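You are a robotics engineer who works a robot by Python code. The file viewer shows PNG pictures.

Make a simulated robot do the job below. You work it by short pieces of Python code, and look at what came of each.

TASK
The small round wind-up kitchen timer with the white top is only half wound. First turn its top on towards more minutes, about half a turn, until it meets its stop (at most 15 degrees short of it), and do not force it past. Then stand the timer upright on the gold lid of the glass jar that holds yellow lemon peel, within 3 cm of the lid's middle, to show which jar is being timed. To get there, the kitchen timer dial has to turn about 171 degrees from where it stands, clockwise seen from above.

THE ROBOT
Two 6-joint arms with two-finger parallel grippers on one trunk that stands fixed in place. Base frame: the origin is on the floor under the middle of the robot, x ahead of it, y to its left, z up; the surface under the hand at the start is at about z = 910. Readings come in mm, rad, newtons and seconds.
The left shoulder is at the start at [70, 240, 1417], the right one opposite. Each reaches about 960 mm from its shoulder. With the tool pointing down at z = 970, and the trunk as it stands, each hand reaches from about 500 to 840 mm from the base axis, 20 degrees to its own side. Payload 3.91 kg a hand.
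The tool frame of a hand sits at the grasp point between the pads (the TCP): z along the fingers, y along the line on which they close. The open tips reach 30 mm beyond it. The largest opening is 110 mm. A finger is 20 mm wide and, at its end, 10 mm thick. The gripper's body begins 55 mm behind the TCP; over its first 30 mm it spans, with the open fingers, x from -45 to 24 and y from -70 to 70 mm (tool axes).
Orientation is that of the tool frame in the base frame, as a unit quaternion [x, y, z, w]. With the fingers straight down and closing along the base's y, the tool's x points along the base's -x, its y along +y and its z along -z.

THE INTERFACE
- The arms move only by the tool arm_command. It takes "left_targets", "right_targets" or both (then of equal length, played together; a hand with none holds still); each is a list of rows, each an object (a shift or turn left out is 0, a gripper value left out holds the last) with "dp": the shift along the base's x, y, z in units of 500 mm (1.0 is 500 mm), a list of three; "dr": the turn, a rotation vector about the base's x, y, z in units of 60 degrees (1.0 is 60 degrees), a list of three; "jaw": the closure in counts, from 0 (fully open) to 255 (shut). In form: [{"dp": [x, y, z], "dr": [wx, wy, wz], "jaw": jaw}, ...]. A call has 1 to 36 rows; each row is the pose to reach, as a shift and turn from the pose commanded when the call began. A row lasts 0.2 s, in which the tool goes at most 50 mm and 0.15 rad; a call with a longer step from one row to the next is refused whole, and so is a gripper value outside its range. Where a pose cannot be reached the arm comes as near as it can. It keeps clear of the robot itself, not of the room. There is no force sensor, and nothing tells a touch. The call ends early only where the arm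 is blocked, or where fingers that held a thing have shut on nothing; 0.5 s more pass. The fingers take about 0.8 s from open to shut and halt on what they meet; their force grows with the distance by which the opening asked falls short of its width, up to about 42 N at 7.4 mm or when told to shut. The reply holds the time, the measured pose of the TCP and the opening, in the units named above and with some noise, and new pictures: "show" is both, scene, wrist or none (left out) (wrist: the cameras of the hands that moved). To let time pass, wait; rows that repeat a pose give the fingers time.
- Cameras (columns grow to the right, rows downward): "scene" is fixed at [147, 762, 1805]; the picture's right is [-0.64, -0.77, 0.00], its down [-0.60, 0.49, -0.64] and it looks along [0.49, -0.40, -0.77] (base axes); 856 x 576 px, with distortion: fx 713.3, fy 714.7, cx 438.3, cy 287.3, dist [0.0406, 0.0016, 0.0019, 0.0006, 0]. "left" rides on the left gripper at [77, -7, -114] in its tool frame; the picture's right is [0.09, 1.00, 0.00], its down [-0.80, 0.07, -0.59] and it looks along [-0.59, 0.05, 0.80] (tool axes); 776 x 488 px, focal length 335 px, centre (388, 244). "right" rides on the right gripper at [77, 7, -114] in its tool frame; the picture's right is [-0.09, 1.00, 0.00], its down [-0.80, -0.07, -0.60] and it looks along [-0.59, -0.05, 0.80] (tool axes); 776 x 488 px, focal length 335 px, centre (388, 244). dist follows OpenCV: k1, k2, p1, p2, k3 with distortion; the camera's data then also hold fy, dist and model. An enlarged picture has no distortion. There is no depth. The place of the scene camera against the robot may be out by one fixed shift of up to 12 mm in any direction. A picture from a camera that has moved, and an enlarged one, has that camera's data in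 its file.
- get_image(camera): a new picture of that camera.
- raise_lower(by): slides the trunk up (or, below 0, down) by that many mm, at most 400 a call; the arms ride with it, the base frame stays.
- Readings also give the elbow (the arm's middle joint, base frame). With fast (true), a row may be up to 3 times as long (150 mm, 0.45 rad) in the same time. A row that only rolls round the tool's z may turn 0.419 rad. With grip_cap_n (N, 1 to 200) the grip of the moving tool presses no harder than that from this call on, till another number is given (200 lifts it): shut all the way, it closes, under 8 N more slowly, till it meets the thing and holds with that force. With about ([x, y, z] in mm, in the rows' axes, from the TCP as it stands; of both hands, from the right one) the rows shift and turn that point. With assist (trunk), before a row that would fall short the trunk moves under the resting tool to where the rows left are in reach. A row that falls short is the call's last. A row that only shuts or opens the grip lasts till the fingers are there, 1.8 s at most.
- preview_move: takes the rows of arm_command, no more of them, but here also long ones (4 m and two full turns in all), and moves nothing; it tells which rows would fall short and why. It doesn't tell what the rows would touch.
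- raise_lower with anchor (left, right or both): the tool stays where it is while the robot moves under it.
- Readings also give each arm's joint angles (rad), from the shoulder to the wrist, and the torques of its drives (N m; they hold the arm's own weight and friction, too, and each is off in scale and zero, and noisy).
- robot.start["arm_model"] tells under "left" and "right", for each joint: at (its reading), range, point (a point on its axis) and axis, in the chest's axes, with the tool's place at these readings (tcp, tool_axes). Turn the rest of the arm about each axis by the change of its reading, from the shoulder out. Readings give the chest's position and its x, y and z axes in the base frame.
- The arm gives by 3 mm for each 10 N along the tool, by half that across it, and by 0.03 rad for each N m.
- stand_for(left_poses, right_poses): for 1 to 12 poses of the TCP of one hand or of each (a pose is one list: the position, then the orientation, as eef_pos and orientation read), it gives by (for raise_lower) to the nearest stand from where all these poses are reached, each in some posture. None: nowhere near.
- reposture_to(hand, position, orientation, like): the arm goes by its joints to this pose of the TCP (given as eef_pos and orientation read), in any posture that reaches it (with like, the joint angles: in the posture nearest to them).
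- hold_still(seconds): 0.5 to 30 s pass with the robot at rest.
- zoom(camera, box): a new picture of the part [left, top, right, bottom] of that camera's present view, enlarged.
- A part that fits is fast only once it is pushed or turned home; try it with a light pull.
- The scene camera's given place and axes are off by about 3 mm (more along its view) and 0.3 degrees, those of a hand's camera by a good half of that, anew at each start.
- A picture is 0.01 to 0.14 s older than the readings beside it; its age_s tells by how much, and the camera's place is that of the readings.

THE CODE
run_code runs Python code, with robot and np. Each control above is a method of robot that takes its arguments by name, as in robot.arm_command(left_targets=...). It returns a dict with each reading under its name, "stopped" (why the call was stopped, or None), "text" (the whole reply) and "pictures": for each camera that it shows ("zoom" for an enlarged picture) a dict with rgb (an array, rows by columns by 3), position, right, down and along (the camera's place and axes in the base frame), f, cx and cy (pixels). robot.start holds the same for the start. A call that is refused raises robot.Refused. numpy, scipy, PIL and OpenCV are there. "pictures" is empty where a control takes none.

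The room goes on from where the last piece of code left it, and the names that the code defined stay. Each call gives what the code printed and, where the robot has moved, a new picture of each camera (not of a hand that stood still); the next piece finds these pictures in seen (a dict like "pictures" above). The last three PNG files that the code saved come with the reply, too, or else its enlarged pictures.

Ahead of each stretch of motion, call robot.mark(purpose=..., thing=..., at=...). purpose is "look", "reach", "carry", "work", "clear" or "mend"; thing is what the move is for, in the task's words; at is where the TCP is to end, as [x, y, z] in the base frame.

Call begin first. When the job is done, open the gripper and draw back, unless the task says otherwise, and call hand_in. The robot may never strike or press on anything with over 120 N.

Request:
begin()

```text
The code runs in /workdir/runs/start0.
clock: 0.0
left_eef_pos: [724.6, 239.6, 1098.7]
left_orientation: [0.0, 1.0, 0.0, -0.001]
left_finger_gap: 110.0
left_joint angles: [0.831, 0.0, 0.0, 1.187, 0.0, -2.016, 0.0]
left_joint torques: [19.25, 0.27, -0.11, 7.12, 0.12, 0.14, -0.27]
left_elbow: [385.9, 240.1, 1156.4]
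right_eef_pos: [724.7, -240.5, 1102.2]
right_orientation: [0.001, 1.0, 0.0, -0.001]
right_finger_gap: 109.8
right_joint angles: [0.834, 0.0, 0.0, 1.19, 0.0, -2.021, 0.0]
right_joint torques: [34.0, 0.37, 0.02, 5.58, -0.03, -0.16, 0.14]
right_elbow: [386.2, -239.5, 1155.3]
trunk travel left (down, up): [-912.0, 28.0]
chest position: [4.6, 0.4, 1417.9]
chest axes: [[1.0, 0.0, -0.0041], [0.0, 1.0, 0.0], [0.0041, 0.0, 1.0]]
at 0 s; pictures: scene, right, left
```

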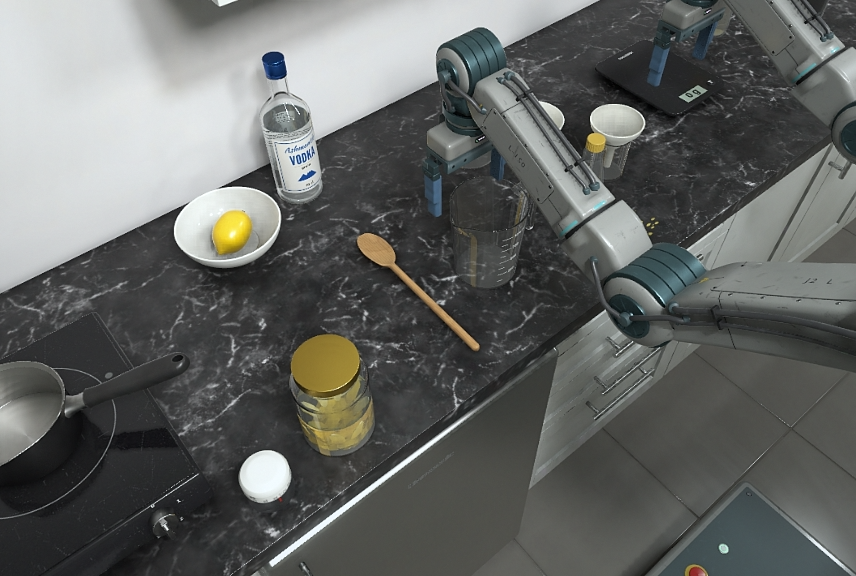

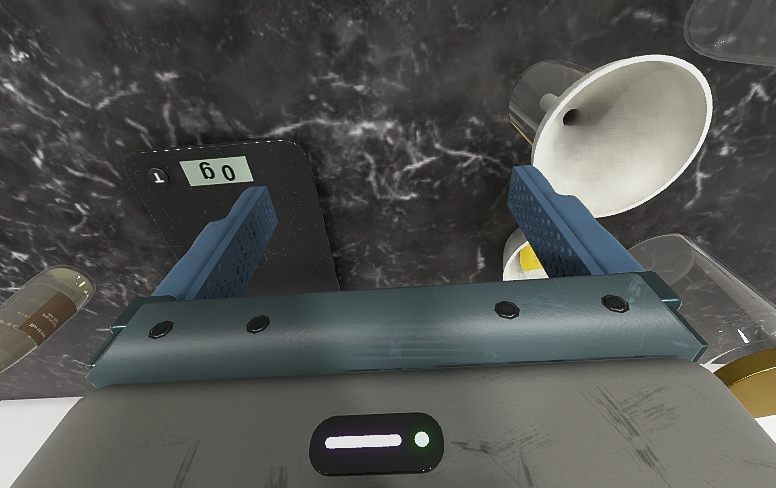

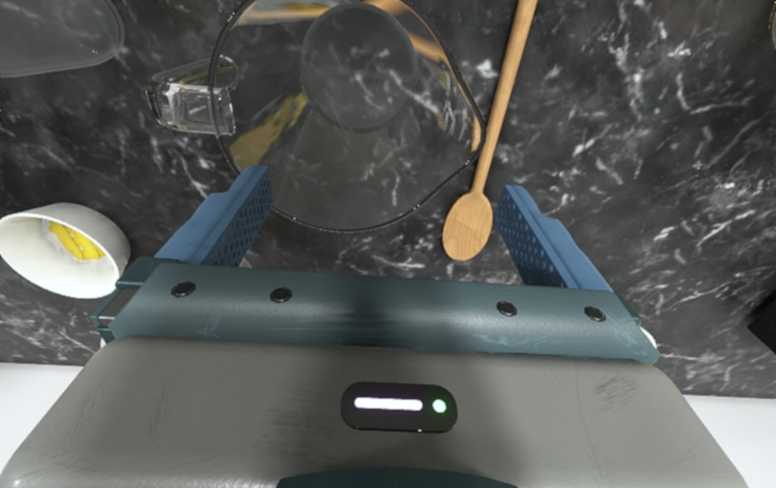

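```python
import json
s=robot.start
print(s.keys())
print(s['text'])
print(s['arm_model'])
for k,v in s['pictures'].items(): print(k,{a:b for a,b in v.items() if a!='rgb'})
z1=robot.zoom(camera='scene',box=[215,430,315,520])
z2=robot.zoom(camera='scene',box=[260,320,400,470])
```

```text
dict_keys(['stopped', 'text', 'clock', 'left_eef_pos', 'left_orientation', 'left_finger_gap', 'left_joint angles', 'left_joint torques', 'left_elbow', 'right_eef_pos', 'right_orientation', 'right_finger_gap', 'right_joint angles', 'right_joint torques', 'right_elbow', 'trunk travel left (down, up)', 'chest position', 'chest axes', 'pictures', 'arm_model'])
clock: 0.0
left_eef_pos: [724.6, 239.6, 1098.7]
left_orientation: [0.0, 1.0, 0.0, -0.001]
left_finger_gap: 110.0
left_joint angles: [0.831, 0.0, 0.0, 1.187, 0.0, -2.016, 0.0]
left_joint torques: [19.25, 0.27, -0.11, 7.12, 0.12, 0.14, -0.27]
left_elbow: [385.9, 240.1, 1156.4]
right_eef_pos: [724.7, -240.5, 1102.2]
right_orientation: [0.001, 1.0, 0.0, -0.001]
right_finger_gap: 109.8
right_joint angles: [0.834, 0.0, 0.0, 1.19, 0.0, -2.021, 0.0]
right_joint torques: [34.0, 0.37, 0.02, 5.58, -0.03, -0.16, 0.14]
right_elbow: [386.2, -239.5, 1155.3]
trunk travel left (down, up): [-912.0, 28.0]
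chest position: [4.6, 0.4, 1417.9]
chest axes: [[1.0, 0.0, -0.0041], [0.0, 1.0, 0.0], [0.0041, 0.0, 1.0]]
{'left': {'at': [0.8313, 0.0, 0.0, 1.187, -0.00017, -2.01533, -0.00017], 'range': [[-1.15192, 2.96706], [-0.40143, 2.56563], [0.0, 0.0], [0.03491, 2.51327], [-2.86234, 2.86234], [-2.00713, 2.00713], [-3.00197, 3.00197]], 'point': [[64.2, 165.8, 1.0], [64.2, 240.0, 1.0], [155.4, 240.0, -81.6], [381.6, 240.0, -259.3], [494.0, 240.0, -227.0], [714.3, 239.9, -120.2], [714.7, 240.0, -175.2]], 'axis': [[0.0, -1.0, 0.0], [0.6709, 0.0, 0.7415], [0.0, 0.0, 0.0], [0.0, -1.0, 0.0], [-0.8997, 0.0, -0.4364], [0.0001, -1.0, -0.0002], [-0.0071, -0.0002, 1.0]], 'slides': [False, False, False, False, False, False, False], 'tcp': [715.6, 240.0, -310.2], 'tool_axes': [[-1.0, 0.0001, -0.0071], [0.0001, 1.0, 0.0002], [0.0071, 0.0002, -1.0]]}, 'right': {'at': [0.83392, 0.0, 0.0, 1.18979, 0.0, -2.02057, 0.00017], 'range': [[-1.15192, 2.96706], [-0.40143, 2.56563], [0.0, 0.0], [0.03491, 2.51327], [-2.86234, 2.86234], [-2.00713, 2.00713], [-3.00197, 3.00197]], 'point': [[64.2, -165.8, 1.0], [64.2, -240.0, 1.0], [155.6, -240.0, -81.3], [382.3, -240.0, -258.4], [494.5, -240.1, -225.5], [714.2, -240.1, -117.5], [714.6, -240.1, -172.5]], 'axis': [[0.0, -1.0, 0.0], [-0.6689, 0.0, -0.7434], [0.0, 0.0, 0.0], [0.0, -1.0, 0.0], [0.8973, 0.0, 0.4413], [0.0, -1.0, 0.0], [0.0073, 0.0, -1.0]], 'slides': [False, False, False, False, False, False, False], 'tcp': [715.6, -240.1, -307.5], 'tool_axes': [[-1.0, 0.0001, -0.0073], [0.0001, 1.0, 0.0], [0.0073, 0.0, -1.0]]}}
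scene {'position': array([ 147.,  762., 1805.]), 'right': array([-0.6351, -0.7724,  0.    ]), 'down': array([-0.5964,  0.4905, -0.6354]), 'along': array([ 0.4907, -0.4036, -0.7722]), 'f': 713.3, 'cx': 438.3, 'cy': 287.3, 'fy': 714.7, 'dist': array([0.0406, 0.0016, 0.0019, 0.0006, 0.    ]), 'model': 'radial', 'age_s': 0.123}
right {'position': array([ 648.4, -233.1, 1217.5]), 'right': array([ 0.0869,  0.9962, -0.0013]), 'down': array([ 0.8016, -0.0692,  0.5938]), 'along': array([ 0.5915, -0.0526, -0.8046]), 'f': 334.8, 'cx': 388.0, 'cy': 244.0, 'age_s': 0.123}
left {'position': array([ 646.8,  233.4, 1213.3]), 'right': array([-8.89e-02,  9.96e-01, -4.00e-04]), 'down': array([0.8005, 0.0717, 0.5949]), 'along': array([ 0.5926,  0.0525, -0.8037]), 'f': 334.8, 'cx': 388.0, 'cy': 244.0, 'age_s': 0.102}
at 0 s; pictures: 002_zoom.png, 003_zoom.png
```

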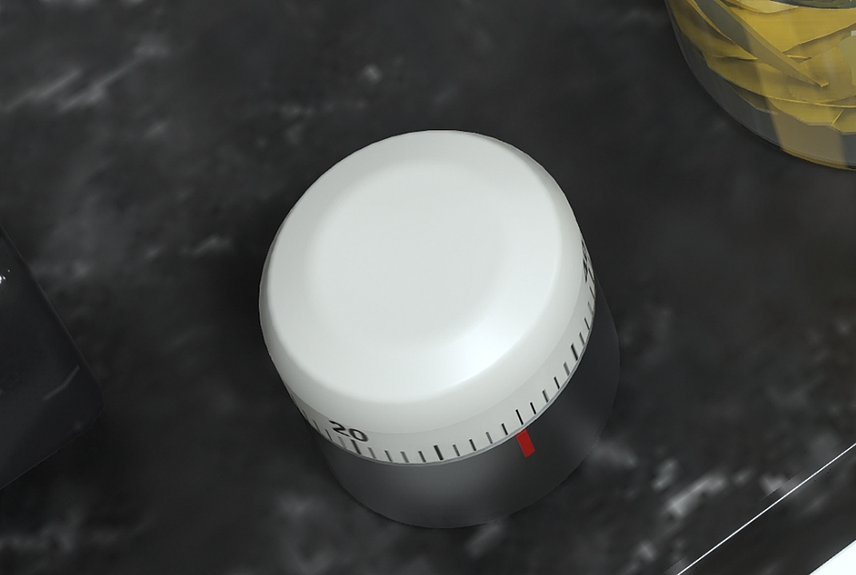

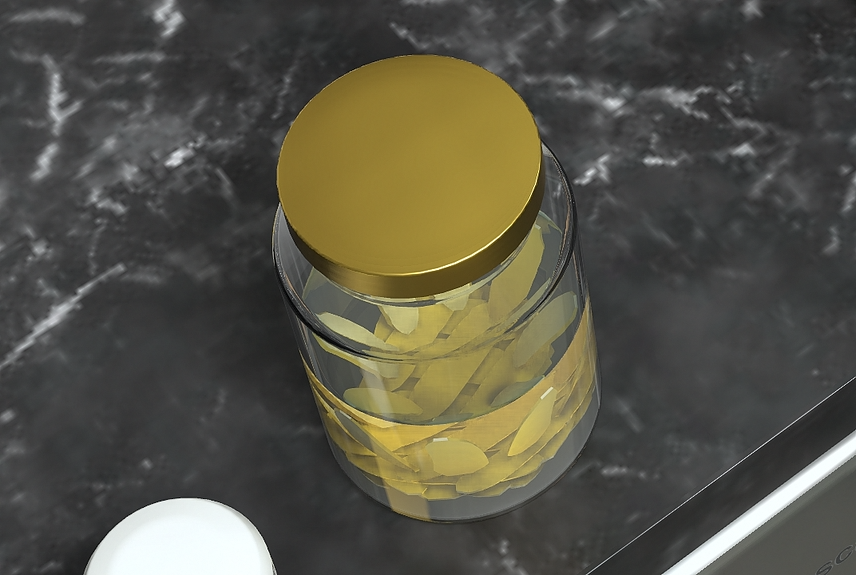

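```python
import cv2
from PIL import Image
from scipy.optimize import least_squares
from scipy.spatial.transform import Rotation as R
def ray(p,u,v):
    if 'dist' in p:
        K=np.array([[p['f'],0,p['cx']],[0,p.get('fy',p['f']),p['cy']],[0,0,1]])
        x,y=cv2.undistortPoints(np.array([[[u,v]]],float),K,np.array(p['dist'])).ravel()
    else:
        x=(u-p['cx'])/p['f']; y=(v-p['cy'])/p.get('fy',p['f'])
    d=x*np.array(p['right'])+y*np.array(p['down'])+np.array(p['along'])
    return np.array(p['position'],float),d/np.linalg.norm(d)
def onz(p,u,v,z):
    o,d=ray(p,u,v); return o+d*(z-o[2])/d[2]
def proj(p,P):
    P=np.atleast_2d(P)-np.array(p['position'])
    x=P@p['right']; y=P@p['down']; z=P@p['along']
    x=x/z;y=y/z
    if 'dist' in p:
        k1,k2,p1,p2,k3=p['dist']; r2=x*x+y*y
        f=1+k1*r2+k2*r2**2+k3*r2**3
        x,y=x*f+2*p1*x*y+p2*(r2+2*x*x), y*f+p1*(r2+2*y*y)+2*p2*x*y
    return np.stack([p['cx']+p['f']*x,p['cy']+p.get('fy',p['f'])*y],1)
Z1=z1['pictures']['zoom'];Z2=z2['pictures']['zoom']
print({a:b for a,b in Z1.items() if a!='rgb'},Z1['rgb'].shape)
print({a:b for a,b in Z2.items() if a!='rgb'})
S=s['pictures']['scene']
for n,uv in dict(timer=(267,485),jar=(338,425),spoon=(376,250),spoonend=(477,348),hobcorner=(212,495),knob=(165,525),panh=(180,362),edge1=(265,555),edge2=(550,345)).items():
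    print(n,onz(S,*uv,910).round())
# bottom arc of timer
bot=[(345,490),(370,510),(400,522),(440,528),(480,523),(520,510),(560,484),(595,440),(614,395),(619,360)]
P=np.array([onz(Z1,*b,910) for b in bot])
def fitc(P):
    r=least_squares(lambda c:np.hypot(P[:,0]-c[0],P[:,1]-c[1])-c[2],[P[:,0].mean(),P[:,1].mean(),30]); return r.x, np.abs(r.fun).max()
print(fitc(P))
bot=[(335,470),(365,500),(400,516),(440,523),(480,520),(520,506),(560,478),(590,438),(602,400)]
print(fitc(np.array([onz(Z2,*b,910) for b in bot])))
im=Z1['rgb'].astype(float)
Image.fromarray(np.clip(255*(im/255)**0.5*1.3,0,255).astype(np.uint8)).save('a.png')
z3=robot.zoom(camera='scene',box=[500,0,856,240])
Image.fromarray(z3['pictures']['zoom']['rgb']).save('b.png')
```

```text
{'position': array([ 147.,  762., 1805.]), 'right': array([-0.6351, -0.7724,  0.    ]), 'down': array([-0.5964,  0.4905, -0.6354]), 'along': array([ 0.4907, -0.4036, -0.7722]), 'f': 4598.7, 'cx': 1538.7, 'cy': -912.0, 'age_s': 0.123} (575, 856, 3)
{'position': array([ 147.,  762., 1805.]), 'right': array([-0.6351, -0.7724,  0.    ]), 'down': array([-0.5964,  0.4905, -0.6354]), 'along': array([ 0.4907, -0.4036, -0.7722]), 'f': 2750.2, 'cx': 844.5, 'cy': -125.3, 'age_s': 0.123}
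timer [599. 682. 910.]
jar [613. 561. 910.]
spoon [846. 324. 910.]
spoonend [587. 324. 910.]
hobcorner [633. 744. 910.]
knob [636. 808. 910.]
panh [849. 682. 910.]
edge1 [522. 730. 910.]
edge2 [520. 235. 910.]
(array([590.73076189, 681.58062776,  31.16478509]), np.float64(0.2298641731578357))
(array([616.57486217, 557.84250301,  52.42044077]), np.float64(0.16218688712264395))
at 0 s; pictures: a.png, b.png
```

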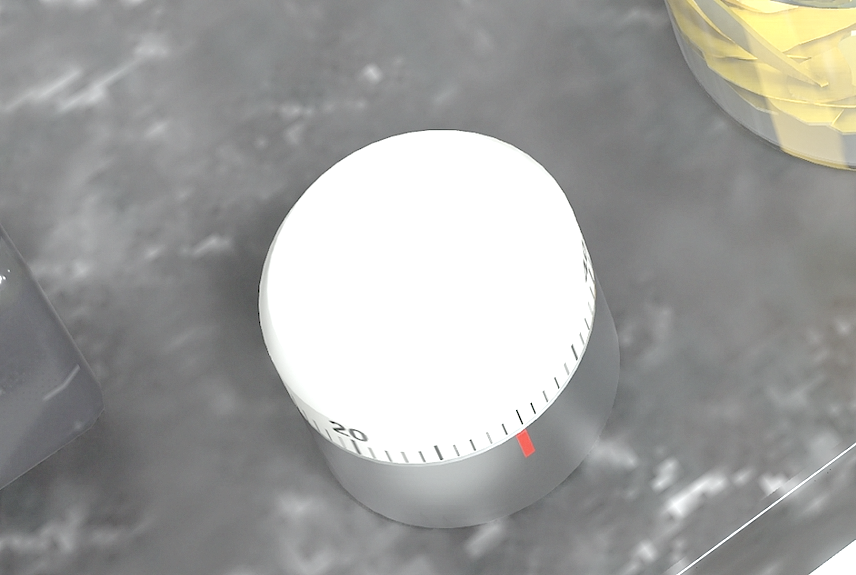

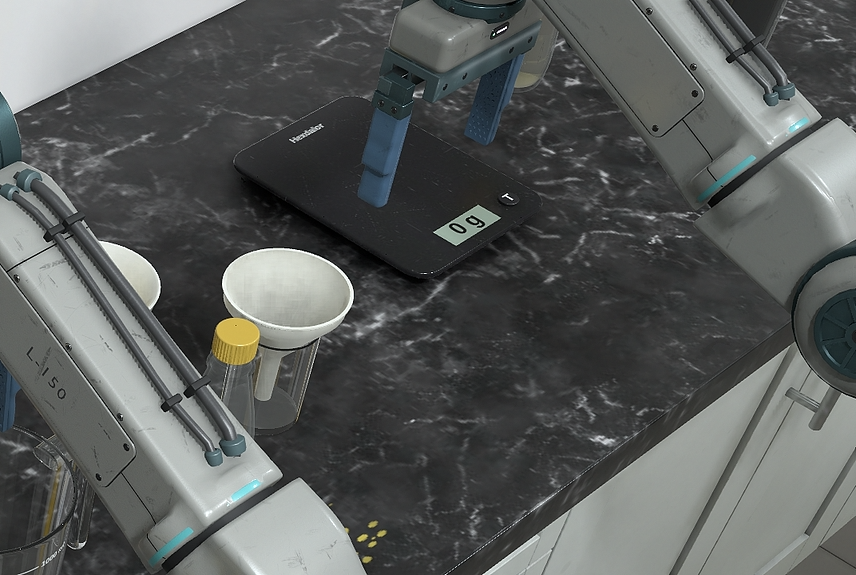

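```python
seam=[(300,414),(330,441),(360,456),(400,464),(440,463),(480,453),(520,432),(550,405),(575,370),(590,333),(596,300)]
for z in range(925,960,4): print(z,fitc(np.array([onz(Z1,*b,z) for b in seam])))
lid=[(278,170),(290,122),(320,88),(360,64),(415,54),(470,63),(510,88),(535,125),(541,160),(530,202),(500,240),(455,265),(400,275),(350,267),(310,245),(287,210)]
for z in range(1030,1100,6): print(z,fitc(np.array([onz(Z2,*b,z) for b in lid])))
z4=robot.zoom(camera='scene',box=[235,445,300,510])
Z4=z4['pictures']['zoom']
```

```text
925 (array([599.2062017 , 679.9295209 ,  32.03419579]), np.float64(0.2592196700457521))
929 (array([597.15071897, 680.30256854,  31.88858581]), np.float64(0.25804139882500365))
933 (array([595.09523623, 680.67561617,  31.74297583]), np.float64(0.2568631275656017))
937 (array([593.0397535 , 681.0486638 ,  31.59736584]), np.float64(0.2556848563540086))
941 (array([590.98427076, 681.42171143,  31.45175586]), np.float64(0.2545065851054886))
945 (array([588.92878803, 681.79475907,  31.30614588]), np.float64(0.25332831389232524))
949 (array([586.87330529, 682.1678067 ,  31.1605359 ]), np.float64(0.25215004268956065))
953 (array([584.81782256, 682.54085433,  31.01492592]), np.float64(0.250971771463977))
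957 (array([582.76233982, 682.91390196,  30.86931594]), np.float64(0.24979350025116176))
1030 (array([636.11248669, 549.09674911,  44.3024148 ]), np.float64(1.0964121836521556))
1036 (array([632.32580937, 550.74503234,  43.95942836]), np.float64(1.0879238309849626))
1042 (array([628.53913206, 552.39331558,  43.61644192]), np.float64(1.0794354784356415))
1048 (array([624.75245474, 554.04159881,  43.27345549]), np.float64(1.0709471256378365))
1054 (array([620.96577742, 555.68988204,  42.93046905]), np.float64(1.0624587728730006))
1060 (array([617.17910011, 557.33816527,  42.58748261]), np.float64(1.053970420203676))
1066 (array([613.39242279, 558.9864485 ,  42.24449618]), np.float64(1.045482067250724))
1072 (array([609.60574547, 560.63473174,  41.90150974]), np.float64(1.0369937143922812))
1078 (array([605.81906816, 562.28301497,  41.5585233 ]), np.float64(1.0285053618886266))
1084 (array([602.03239084, 563.9312982 ,  41.21553686]), np.float64(1.0200170090497593))
1090 (array([598.24571353, 565.57958143,  40.87255043]), np.float64(1.0115286560040957))
1096 (array([594.45903621, 567.22786467,  40.52956399]), np.float64(1.0030403034136626))
at 0 s; pictures: 005_zoom.png
```

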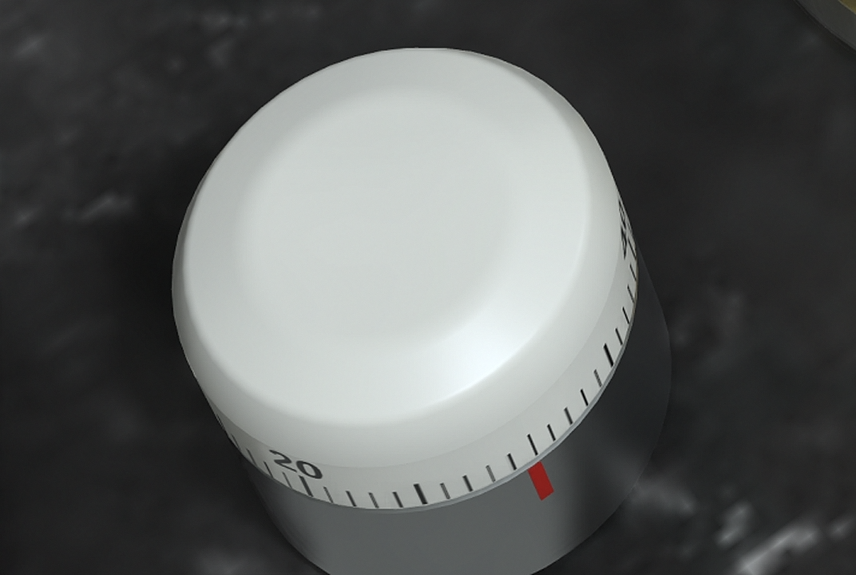

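```python
M=s['arm_model']['left']
def fk(q,chest=np.array(s['chest position']),axes=np.array(s['chest axes']),M=M,pts=False):
    Rm=np.eye(3);t=np.zeros(3);out=[]
    for i in range(7):
        a=np.array(M['axis'][i]);p=np.array(M['point'][i])
        out.append(Rm@p+t)
        if np.linalg.norm(a)<.5: continue
        r=R.from_rotvec(a/np.linalg.norm(a)*(q[i]-M['at'][i])).as_matrix()
        t=Rm@(p-r@p)+t;Rm=Rm@r
    A=axes.T
    P=A@(Rm@np.array(M['tcp'])+t)+chest; T=A@Rm@np.array(M['tool_axes']).T
    if pts: return [A@o+chest for o in out]
    return P,T
print(fk(s['left_joint angles']))
R0=R.from_quat([0,1,0,0])
def ori(yaw): return R.from_euler('z',yaw,degrees=True)*R0
def ik(P,Ro,q0=None,dz=0):
    q0=np.array(s['left_joint angles']) if q0 is None else np.array(q0)
    ch=np.array(s['chest position'])+[0,0,dz]
    def f(q):
        p,T=fk(q,ch); return np.r_[p-P,300*(R.from_matrix(T)*Ro.inv()).as_rotvec(),q[2]]
    r=least_squares(f,q0); return r.x,np.abs(r.fun).max()
for P in [(591,682,974),(591,682,1060),(591,682,1100),(591,682,1145),(617,558,1145),(617,558,1125),(630,565,1125),(660,460,1110)]:
    for dz in (0,28):
        q,e=ik(np.array(P),ori(0),dz=dz); print(P,dz,q.round(2),round(e,2),fk(q,pts=True)[3].round())
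for P in [(591,682,974),(591,682,1145),(617,558,1145),(617,558,1125)]:
    print(P,robot.stand_for(left_poses=[list(P)+list(ori(0).as_quat())])['text'])
z5=robot.zoom(camera='scene',box=[380,70,580,230])
z6=robot.zoom(camera='scene',box=[620,0,760,100])
z7=robot.zoom(camera='scene',box=[60,330,400,576])
```

```text
(array([ 718.70668927,  240.37082001, 1104.57075091]), array([[-1.00003155e+00,  4.39657672e-06,  2.02997955e-03],
       [ 3.06961012e-06,  1.00000002e+00,  4.64998978e-05],
       [-2.02999938e-03,  4.57981478e-05, -1.00003157e+00]]))
(591, 682, 974) 0 [ 0.66  0.7   0.    0.76  0.53 -1.56 -0.49] 0.0 [ 277.  505. 1184.]
(591, 682, 974) 28 [ 0.68  0.68 -0.    0.67  0.51 -1.49 -0.51] 0.0 [ 285.  498. 1183.]
(591, 682, 1060) 0 [ 0.68  0.77 -0.    0.94  0.58 -1.75 -0.43] 0.0 [ 270.  524. 1201.]
(591, 682, 1060) 28 [ 0.67  0.75  0.    0.9   0.57 -1.69 -0.44] 0.0 [ 271.  519. 1194.]
(591, 682, 1100) 0 [ 0.71  0.79  0.    1.    0.59 -1.83 -0.41] 0.0 [ 273.  531. 1213.]
(591, 682, 1100) 28 [ 0.69  0.77 -0.    0.96  0.58 -1.78 -0.42] 0.0 [ 271.  527. 1205.]
(591, 682, 1145) 0 [ 0.76  0.81  0.    1.04  0.59 -1.92 -0.4 ] 0.0 [ 279.  537. 1228.]
(591, 682, 1145) 28 [ 0.73  0.8   0.    1.01  0.59 -1.87 -0.41] 0.0 [ 275.  534. 1218.]
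(617, 558, 1145) 0 [ 0.71  0.65  0.    1.29  0.54 -2.05 -0.19] 0.0 [ 297.  487. 1184.]
(617, 558, 1145) 28 [ 0.67  0.64  0.    1.27  0.54 -2.   -0.19] 0.0 [ 290.  484. 1174.]
(617, 558, 1125) 0 [ 0.68  0.64  0.    1.28  0.54 -2.01 -0.19] 0.0 [ 292.  485. 1176.]
(617, 558, 1125) 28 [ 0.65  0.63  0.    1.26  0.53 -1.96 -0.2 ] 0.0 [ 286.  481. 1167.]
(630, 565, 1125) 0 [ 0.73  0.62 -0.    1.21  0.5  -1.99 -0.23] 0.0 [ 305.  480. 1184.]
(630, 565, 1125) 28 [ 0.7   0.61 -0.    1.19  0.49 -1.94 -0.23] 0.0 [ 299.  476. 1174.]
(660, 460, 1110) 0 [ 0.73  0.43  0.    1.28  0.35 -2.04 -0.13] 0.0 [ 334.  410. 1155.]
(660, 460, 1110) 28 [ 0.7   0.42 -0.    1.25  0.34 -1.98 -0.14] 0.0 [ 326.  407. 1146.]
(591, 682, 974) by: -200.0
(591, 682, 1145) by: 0.0
(617, 558, 1145) by: 0.0
(617, 558, 1125) by: -100.0
at 0 s; pictures: scene, 010_zoom.png, 011_zoom.png, 012_zoom.png
```

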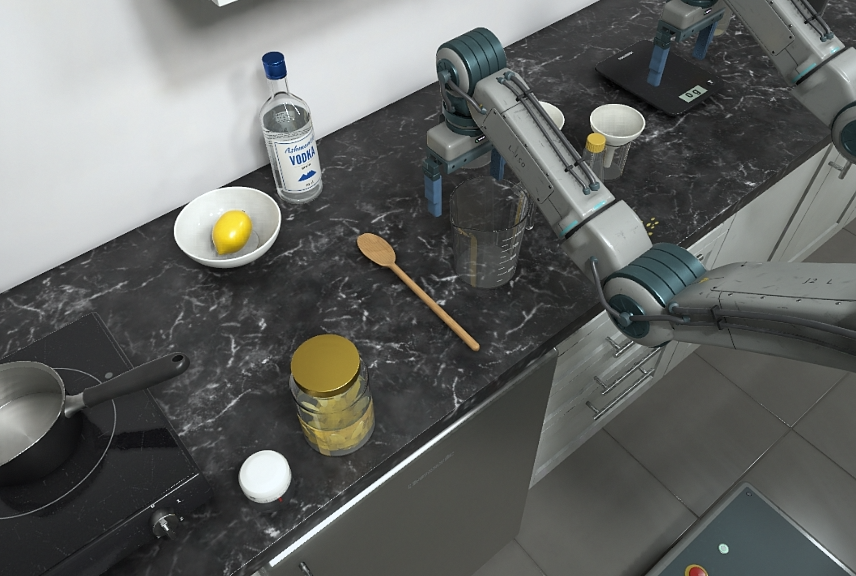

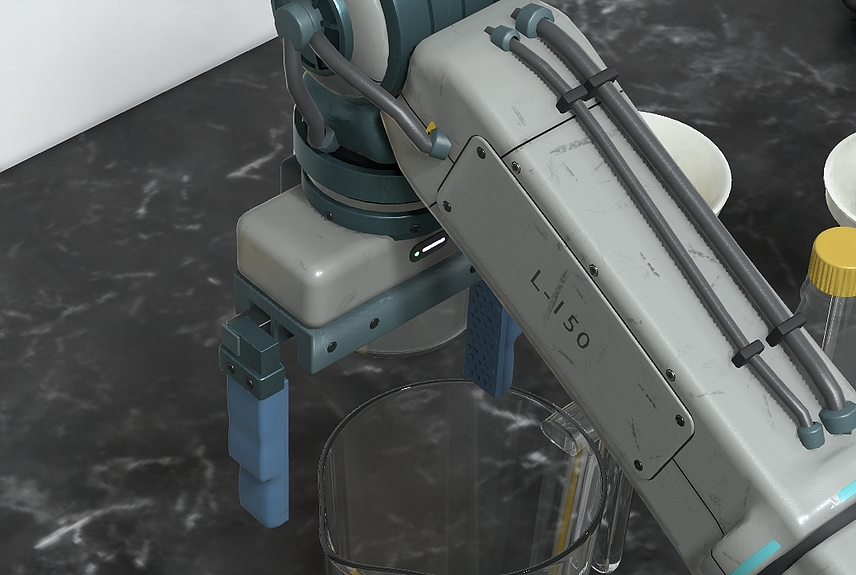

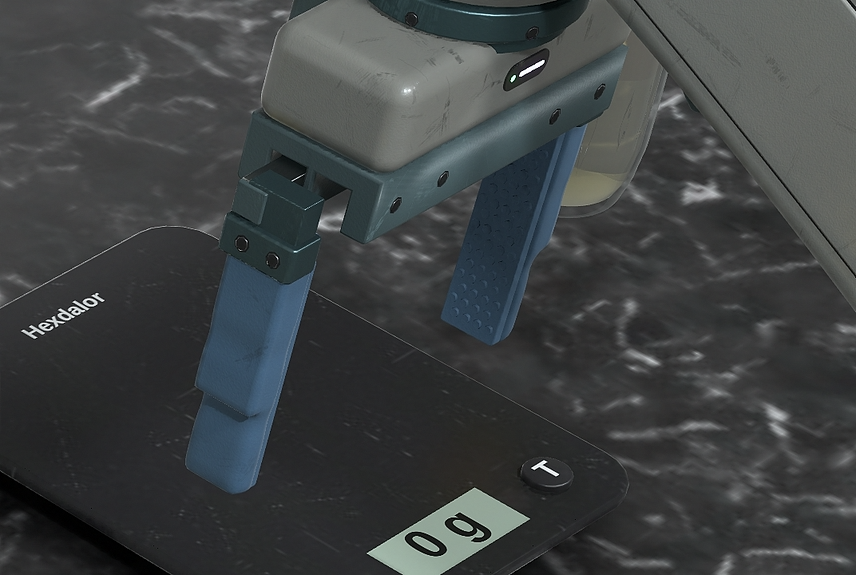

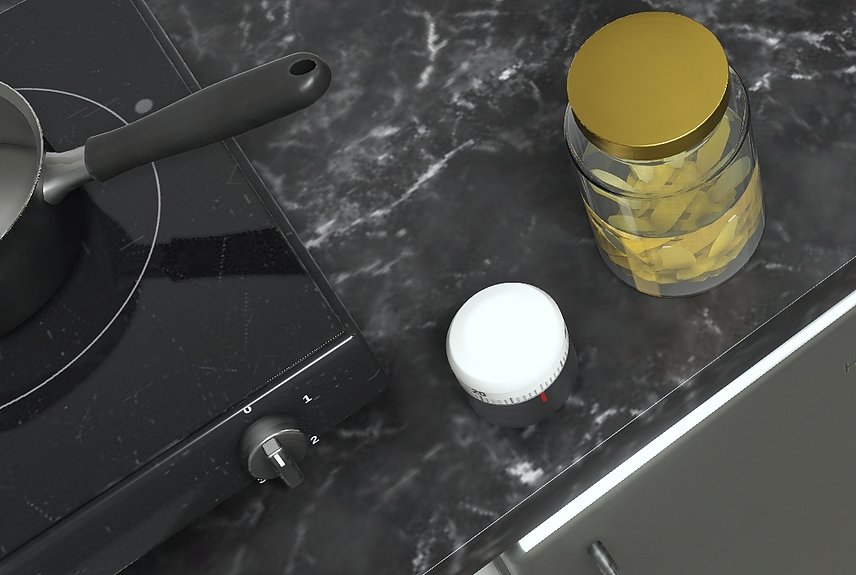

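```python
Z5=z5['pictures']['zoom'];Z6=z6['pictures']['zoom'];Z7=z7['pictures']['zoom']
print(z7['text'])
def tool2base(st,h,pts):
    return R.from_quat(st[h+'_orientation']).apply(pts)+np.array(st[h+'_eef_pos'])
def draw(p,polys,name,col=(255,0,0)):
    im=np.ascontiguousarray(p['rgb'].copy())
    for P in polys:
        uv=proj(p,P); cv2.polylines(im,[np.round(uv*16).astype(np.int32)],True,col,1,cv2.LINE_AA,4)
    Image.fromarray(im).save(name)
def gpolys(g=55):
    L=[]
    for sg in (1,-1): L.append(np.array([[10,sg*g,30],[10,sg*(g+10),30],[-10,sg*(g+10),30],[-10,sg*g,30]]))
    L.append(np.array([[24,60,-55],[24,-60,-55],[-24,-60,-55],[-24,60,-55]]))
    L.append(np.array([[24,60,-75],[24,-60,-75],[-24,-60,-75],[-24,60,-75]]))
    return L
draw(Z5,[tool2base(s,'left',p) for p in gpolys()],'a.png')
draw(Z6,[tool2base(s,'right',p) for p in gpolys()],'b.png')
def circ(c,r,z,n=90):
    a=np.linspace(0,2*np.pi,n,endpoint=False); return np.stack([c[0]+r*np.cos(a),c[1]+r*np.sin(a),np.full(n,z)],1)
c=(590.7,681.5)
draw(Z4,[circ(c,31.4,941.5),circ(c,31,951),circ(c,29,962),circ(c,20,967)],'c.png')
mk=onz(Z4,535,463,941.5); print(mk,np.degrees(np.arctan2(mk[1]-c[1],mk[0]-c[0])))
print('hob',onz(Z7,385,385,910),[onz(Z7,356,335,z).round() for z in (950,960,970,980)])
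print('handle',[onz(Z7,330,75,z).round() for z in (1030,1060,1090,1120)],[onz(Z7,45,175,z).round() for z in (1030,1060,1090)])
print('jug',[fitc(np.array([onz(Z5,*b,z) for b in [(320,470),(340,420),(390,390),(450,380),(600,500),(590,530),(330,520)]]))[0].round() for z in (1030,1050,1070)], fitc(np.array([onz(S,*b,910) for b in [(457,275),(470,286),(485,289),(500,285),(513,274)]])))
```

```text
2.36 times; it has an f, cx and cy of its own
[559.24761595 681.26897884 941.5       ] -179.57916387212163
hob [633.40955172 743.64803455 910.        ] [array([647., 743., 950.]), array([641., 743., 960.]), array([636., 743., 970.]), array([630., 744., 980.])]
handle [array([ 748.,  684., 1030.]), array([ 725.,  687., 1060.]), array([ 701.,  690., 1090.]), array([ 678.,  693., 1120.])] [array([ 786.,  829., 1030.]), array([ 761.,  826., 1060.]), array([ 736.,  824., 1090.])]
jug [array([721., 188.,  62.]), array([706., 203.,  60.]), array([692., 218.,  59.])] (array([704.04168702, 205.43864559,  50.30959265]), np.float64(1.2739722845659855))
at 0 s; pictures: a.png, b.png, c.png
```

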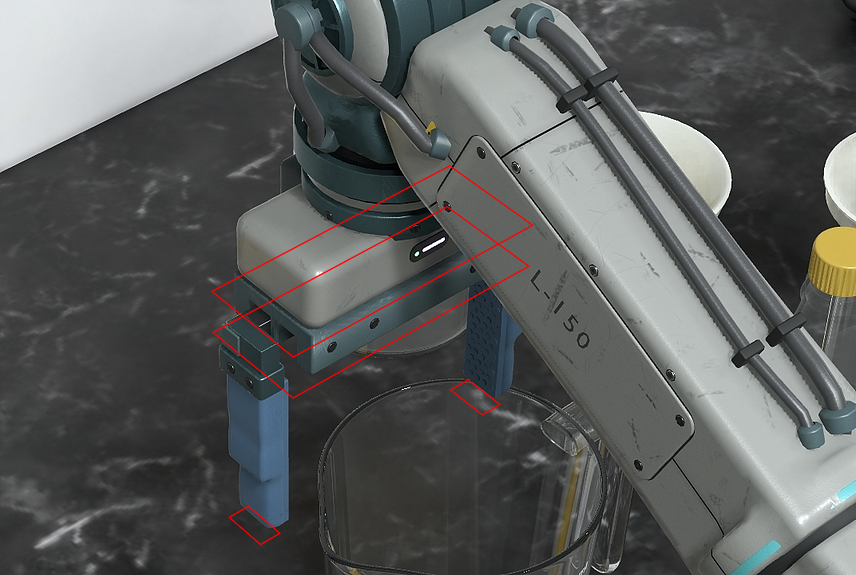

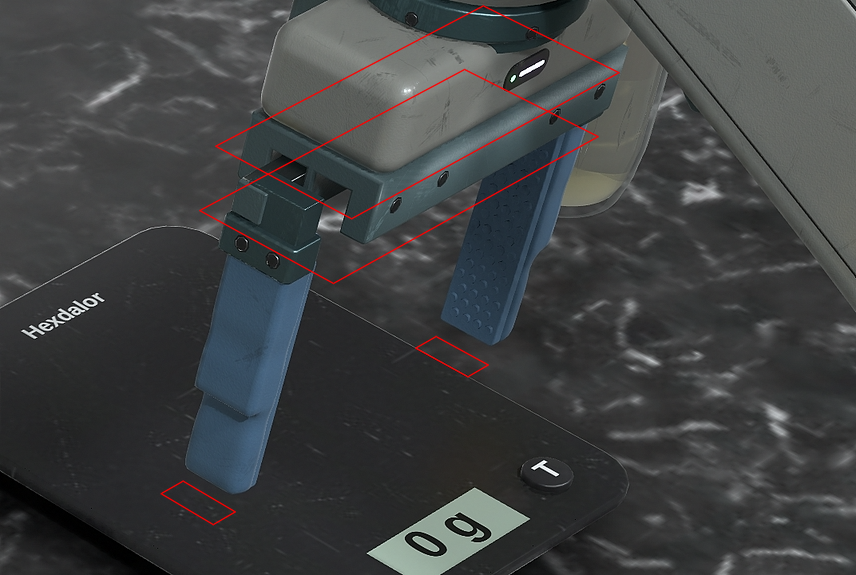

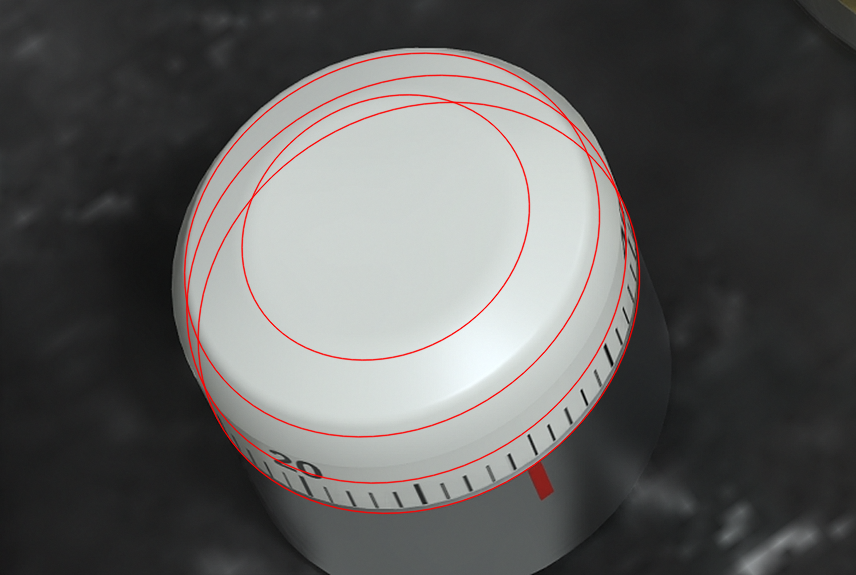

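```python
obs=[(Z5,'left',[10,-55,30],(495,397)),(Z5,'left',[-10,-55,30],(465,374)),(Z5,'left',[10,65,30],(271,529)),(Z5,'left',[-10,65,30],(240,502)),
     (Z6,'right',[10,-55,30],(494,346)),(Z6,'right',[-10,-55,30],(441,319)),(Z6,'right',[10,65,30],(237,496)),(Z6,'right',[-10,65,30],(185,467))]
def f(d): return np.r_[np.concatenate([(proj(p,tool2base(s,h,[t])+d)[0]-uv)/p['f']*1100 for p,h,t,uv in obs]),d*0.1]
r=least_squares(f,np.zeros(3));print(r.x,r.fun.round(1)); off=r.x
cmdP=np.array(s['left_eef_pos']);cmdR=ori(0)
def mkrows(poses):
    rows=[]
    for P,Ro,j in poses:
        row={'dp':((np.array(P)-cmdP)/500).tolist(),'dr':((Ro*cmdR.inv()).as_rotvec()/(np.pi/3)).tolist()}
        if j is not None: row['jaw']=int(j)
        rows.append(row)
    return rows
pv=robot.preview_move(left_targets=mkrows([((720,400,1125),ori(15),None),((660,600,1130),ori(35),None),((589,690,1110),ori(45),None),((589,690,975),ori(45),None),((589,690,975),ori(-40),None),((589,690,975),ori(-123),None),((589,690,1145),ori(-123),None),((615,566,1140),ori(-123),None),((615,566,1125),ori(-123),None)]))
print(pv['text'])
```

```text
[-4.42376708 -2.44416624 10.82796441] [ 0.   0.4 -1.  -0.4  0.3 -0.4  0.  -0.5  0.   0.8  0.1  0.3  0.4  0.2
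  0.2 -0.3 -0.4 -0.2  1.1]
left hand would fall short: row 1, 8 (row 1: joint 5 at its end (1 is at the shoulder); short by 112.0 mm and 0.192 rad; another posture of the arm reaches the last pose; with assist the robot looks for a place from which the rows are in reach)
at 0 s; pictures: scene
```

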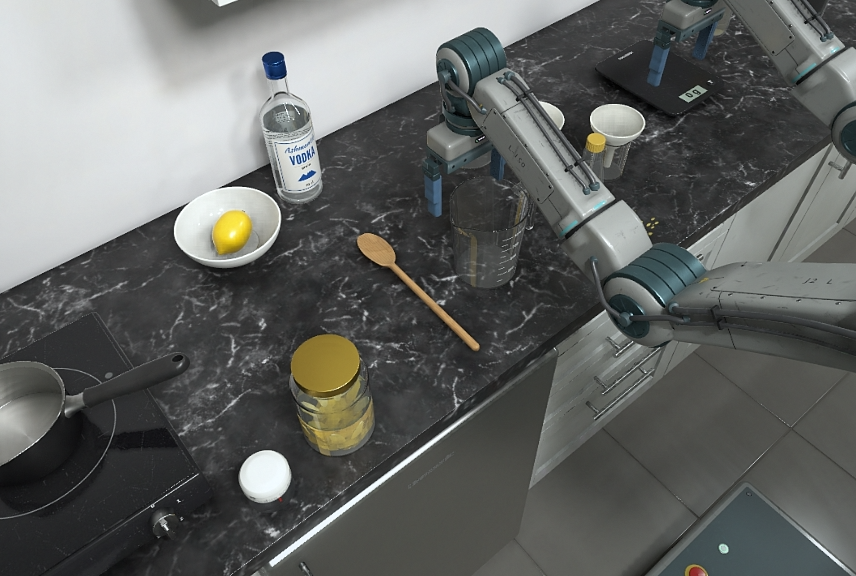

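```python
from scipy.interpolate import CubicSpline, PchipInterpolator
robot.mark(purpose='reach',thing='kitchen timer',at=[590,685,975])
r=robot.raise_lower(by=27)
print(r['text'])
cmdP=np.array(r['left_eef_pos']);cmdR=ori(0)
def path(wps,n,ease=True):
    W=np.array(wps,float)
    d=np.r_[0,np.cumsum(np.linalg.norm(np.diff(W[:,:3],axis=0),axis=1))]
    sp=PchipInterpolator(d/d[-1],W)
    t=np.arange(1,n+1)/n
    if ease: t=0.35*t+0.65*(3*t*t-2*t**3)
    return sp(t)
W=path([list(cmdP)+[0,0],[700,440,1122,20,20],[645,600,1122,36,42],[596,677,1105,44,51],[590,685,1050,45,51]],17)
poses=[(w[:3],ori(w[3]),round(w[4])) for w in W]
print(np.linalg.norm(np.diff(W[:,:3],axis=0),axis=1).round())
print([ik(w[:3],ori(w[3]),dz=27)[0][5].round(2) for w in W])
pv=robot.preview_move(left_targets=mkrows(poses));print(pv['text'])
def go(poses,**k):
    global cmdP,cmdR,last
    last=robot.arm_command(left_targets=mkrows(poses),**k)
    cmdP=np.array(poses[-1][0],float);cmdR=poses[-1][1]
    print(last['stopped']);print('\n'.join(l for l in last['text'].split('\n') if not l.startswith('right')))
    return last
if 'fall short' not in pv['text']: go(poses)
```

```text
clock: 1.2
left_eef_pos: [725.7, 240.3, 1126.4]
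left_orientation: [0.0, 1.0, 0.0, -0.002]
left_finger_gap: 110.0
left_joint angles: [0.834, 0.0, 0.0, 1.183, 0.0, -2.016, 0.0]
left_joint torques: [20.05, 0.5, -0.13, 6.9, 0.1, 0.04, -0.26]
left_elbow: [387.3, 240.8, 1183.2]
right_eef_pos: [726.0, -239.6, 1129.3]
right_orientation: [0.001, 1.0, 0.0, -0.002]
right_finger_gap: 109.8
right_joint angles: [0.836, 0.0, 0.0, 1.189, 0.0, -2.023, 0.0]
right_joint torques: [33.64, -0.44, -0.03, 6.48, -0.05, -0.2, 0.1]
right_elbow: [385.1, -238.9, 1184.3]
trunk travel left (down, up): [-939.0, 1.0]
chest position: [7.4, 0.6, 1442.7]
chest axes: [[1.0, 0.0, -0.0049], [0.0, 1.0, 0.0], [0.0049, 0.0, 1.0]]
[20. 26. 30. 34. 37. 38. 40. 41. 41. 39. 39. 40. 24. 17. 23. 18.]
[np.float64(-1.99), np.float64(-1.99), np.float64(-1.99), np.float64(-1.98), np.float64(-1.98), np.float64(-1.97), np.float64(-1.95), np.float64(-1.93), np.float64(-1.92), np.float64(-1.9), np.float64(-1.88), np.float64(-1.85), np.float64(-1.82), np.float64(-1.79), np.float64(-1.76), np.float64(-1.71), np.float64(-1.67)]
every row is in reach
None
clock: 6.2
left_eef_pos: [588.2, 685.2, 1051.9]
left_orientation: [-0.383, 0.924, -0.002, -0.001]
left_finger_gap: 87.2
left_joint angles: [0.634, 0.764, 0.0, 0.93, 0.602, -1.696, 0.354]
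left_joint torques: [14.81, 14.61, 0.0, 5.84, 0.07, 0.12, -0.18]
left_elbow: [260.2, 523.7, 1215.9]
left joints allow a turn about the tool's z of: [3.316, -2.618]
trunk travel left (down, up): [-939.0, 1.0]
chest position: [5.1, 2.8, 1443.5]
chest axes: [[1.0, 0.0, -0.0034], [0.0, 1.0, -0.0014], [0.0034, 0.0014, 1.0]]
at 6 s; pictures: scene, right, left
```

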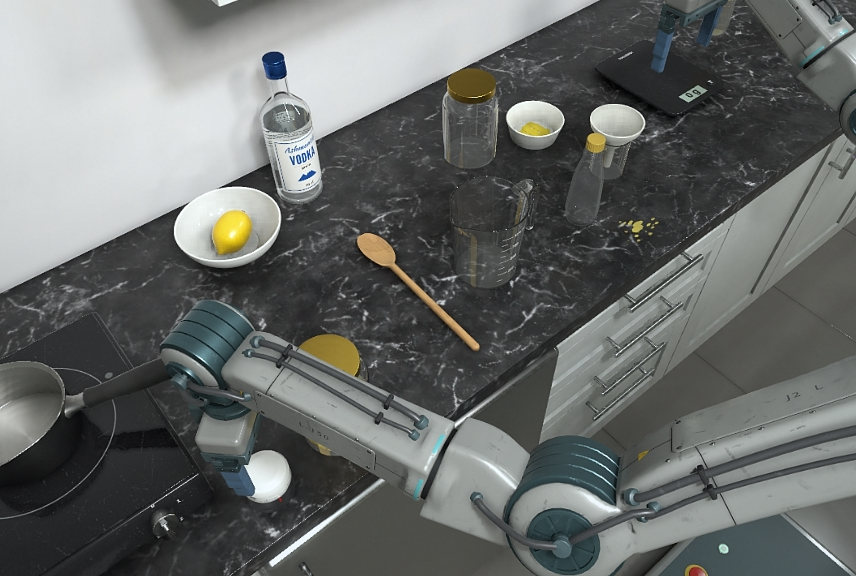

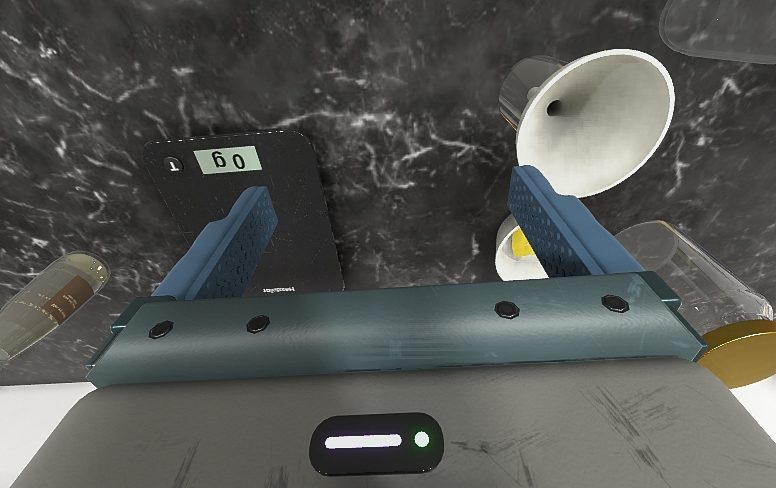

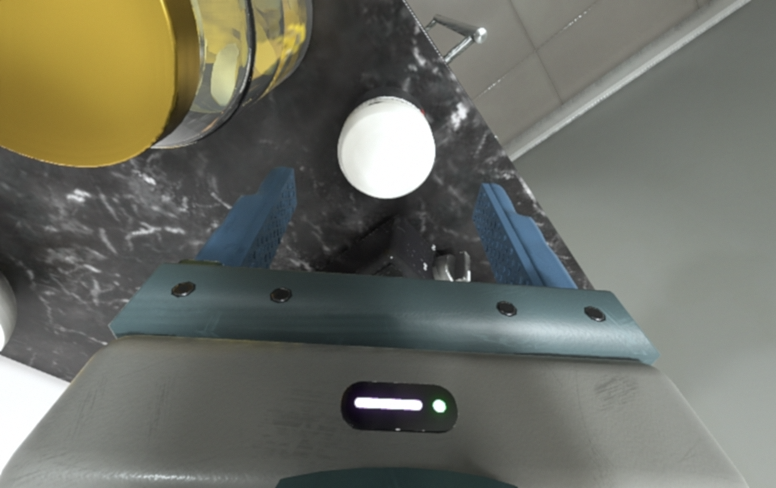

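```python
a=robot.zoom(camera='left',box=[310,80,470,210]);A=a['pictures']['zoom']
b=robot.zoom(camera='scene',box=[190,420,320,520]);B=b['pictures']['zoom']
b2=robot.zoom(camera='scene',box=[235,445,300,510]);B2=b2['pictures']['zoom']
print(a.keys()); print({k:v for k,v in A.items() if k!='rgb'})
L=seen['left']; print({k:v for k,v in L.items() if k!='rgb'})
lidw=[(0,146),(40,161),(85,167),(120,162),(150,145),(170,110),(177,70),(173,30),(163,0)]
for z in (1052,1056,1060,1064): print(z,fitc(np.array([onz(L,*p,z) for p in lidw])))
```

```text
dict_keys(['stopped', 'text', '3.75 times; it has an f, cx and cy of its own', 'pictures'])
{'position': array([ 537. ,  626. , 1166.8]), 'right': array([-0.7651,  0.6439, -0.0041]), 'down': array([0.5174, 0.6187, 0.5912]), 'along': array([ 0.3832,  0.4502, -0.8066]), 'f': 1256.8, 'cx': 380.5, 'cy': 615.6, 'age_s': 0.126}
{'position': array([ 537. ,  626. , 1166.8]), 'right': array([-0.7651,  0.6439, -0.0041]), 'down': array([0.5174, 0.6187, 0.5912]), 'along': array([ 0.3832,  0.4502, -0.8066]), 'f': 334.8, 'cx': 388.0, 'cy': 244.0, 'age_s': 0.126}
1052 (array([622.82194198, 555.63618517,  48.18128838]), np.float64(0.33922970276049824))
1056 (array([619.83163041, 558.08788603,  46.50249785]), np.float64(0.32740985221125385))
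1060 (array([616.84131884, 560.5395869 ,  44.82370731]), np.float64(0.3155900020676299))
1064 (array([613.85100728, 562.99128777,  43.14491678]), np.float64(0.30377015170422794))
at 6 s; pictures: 020_zoom.png, 021_zoom.png, 022_zoom.png
```

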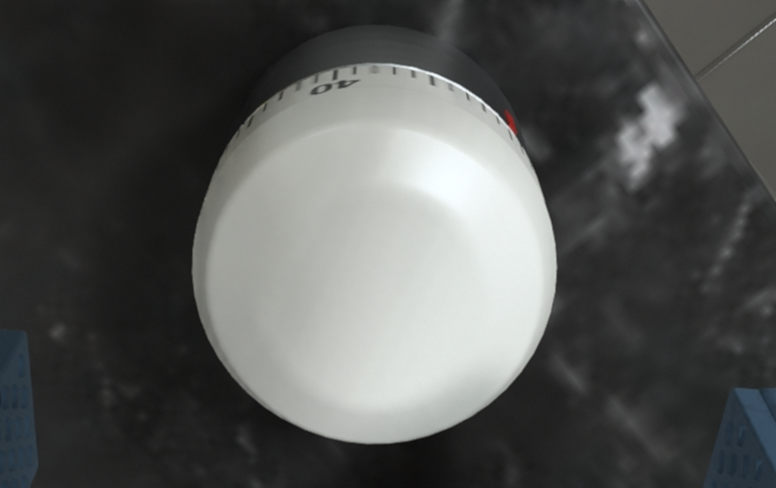

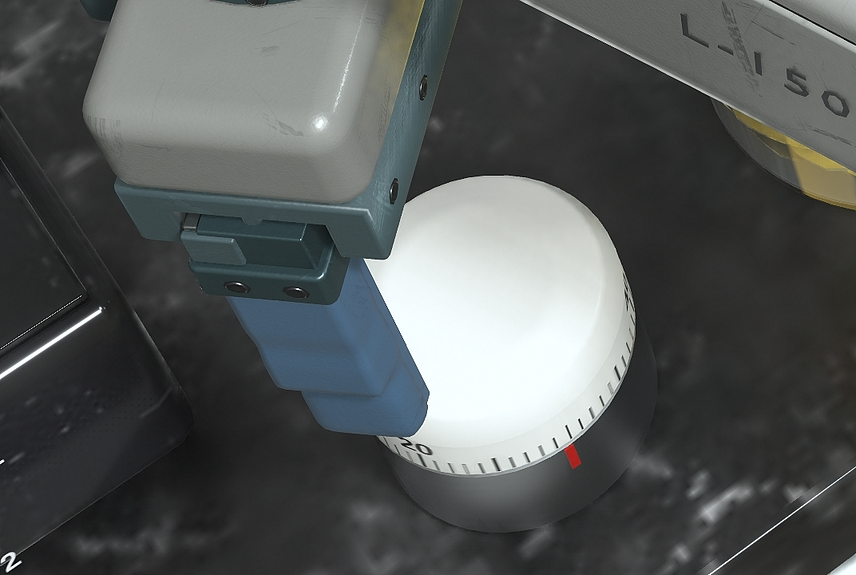

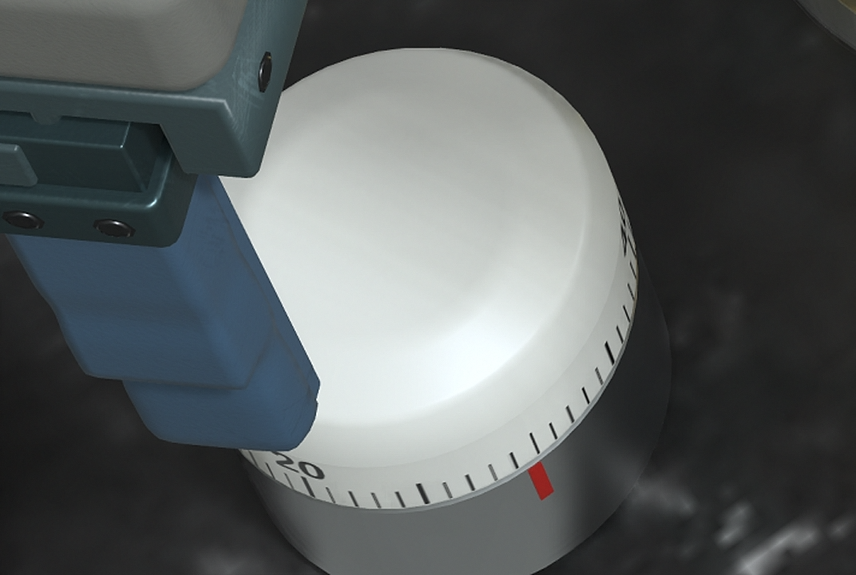

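```python
imgs=[robot.get_image(camera='left') for i in range(4)]
print(imgs[0].keys())
print([i['pictures']['left']['position'] for i in imgs])
g=cv2.cvtColor(A['rgb'],cv2.COLOR_RGB2GRAY)
cs,_=cv2.findContours((g>105).astype(np.uint8),cv2.RETR_EXTERNAL,cv2.CHAIN_APPROX_NONE)
cA=max(cs,key=cv2.contourArea)[:,0,:].astype(float)
g=cv2.cvtColor(Z4['rgb'],cv2.COLOR_RGB2GRAY)
cs,_=cv2.findContours((g>110).astype(np.uint8),cv2.RETR_EXTERNAL,cv2.CHAIN_APPROX_NONE)
cS=max(cs,key=cv2.contourArea)[:,0,:].astype(float)
shA=cA[cA[:,1]>290][::25]; seA=cA[cA[:,1]<115][::20]
shS=cS[(cS[:,1]<200)&(cS[:,0]<520)][::25]
botA=[(290,55),(320,36),(350,27),(380,25),(410,28),(440,39),(470,58)]
botS=[(345,490),(370,510),(400,522),(440,528),(480,523),(520,510),(560,484),(595,440),(614,395)]
jb=[(335,470),(365,500),(400,516),(440,523),(480,520),(520,506),(560,478),(590,438),(602,400)]
def cres(p,uv,c,rad,z,d=np.zeros(3)):
    P=np.array([onz(p,*q,z+d[2]) for q in uv])-d
    return (np.hypot(P[:,0]-c[0],P[:,1]-c[1])-rad)
def F(x):
    d=x[:3];e=x[3:6];c=x[6:8];rb,rs,zs,rh,zh,zt=x[8:14];cj=x[14:16];rl,zl,rj=x[16:19]
    return np.r_[cres(Z1,botS,c,rb,zt,d)*3,cres(A,botA,c,rb,zt,e)*3,cres(Z1,seam,c,rs,zs,d)*3,cres(A,seA,c,rs,zs,e)*3,cres(Z4,shS,c,rh,zh,d)*3,cres(A,shA,c,rh,zh,e)*3,
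      cres(Z2,lid,cj,rl,zl,d),cres(L,lidw,cj,rl,zl,e),cres(Z2,jb,cj,rj,zt,d),(d-off)/3,e/1.5,(zt-910)/2]
x0=np.r_[off,0,0,0,590,685,31,31,941,29,963,910,615,562,43,1060,52]
r=least_squares(F,x0);print(r.x.round(1),np.abs(r.fun).max())
fit=r.x
draw(L,[tool2base(last,'left',p) for p in gpolys(43.6)]+[circ(fit[6:8],31,941)],'a.png')
draw(B,[tool2base(last,'left',p)+fit[:3] for p in gpolys(43.6)],'b.png')
```

```text
dict_keys(['stopped', 'text', 'taken', 'pictures'])
[array([ 537. ,  626. , 1166.8]), array([ 537. ,  626. , 1166.8]), array([ 537. ,  626. , 1166.8]), array([ 537. ,  626. , 1166.8])]
[-5.2000e+00 -3.7000e+00  1.0400e+01  2.0000e-01  3.0000e-01  8.0000e-01
  5.9010e+02  6.8630e+02  3.0800e+01  3.0600e+01  9.4150e+02  3.0500e+01
  9.6020e+02  9.1120e+02  6.1450e+02  5.6450e+02  4.1800e+01  1.0623e+03
  5.0900e+01] 4.1284965886837135
at 6 s; pictures: a.png, b.png
```

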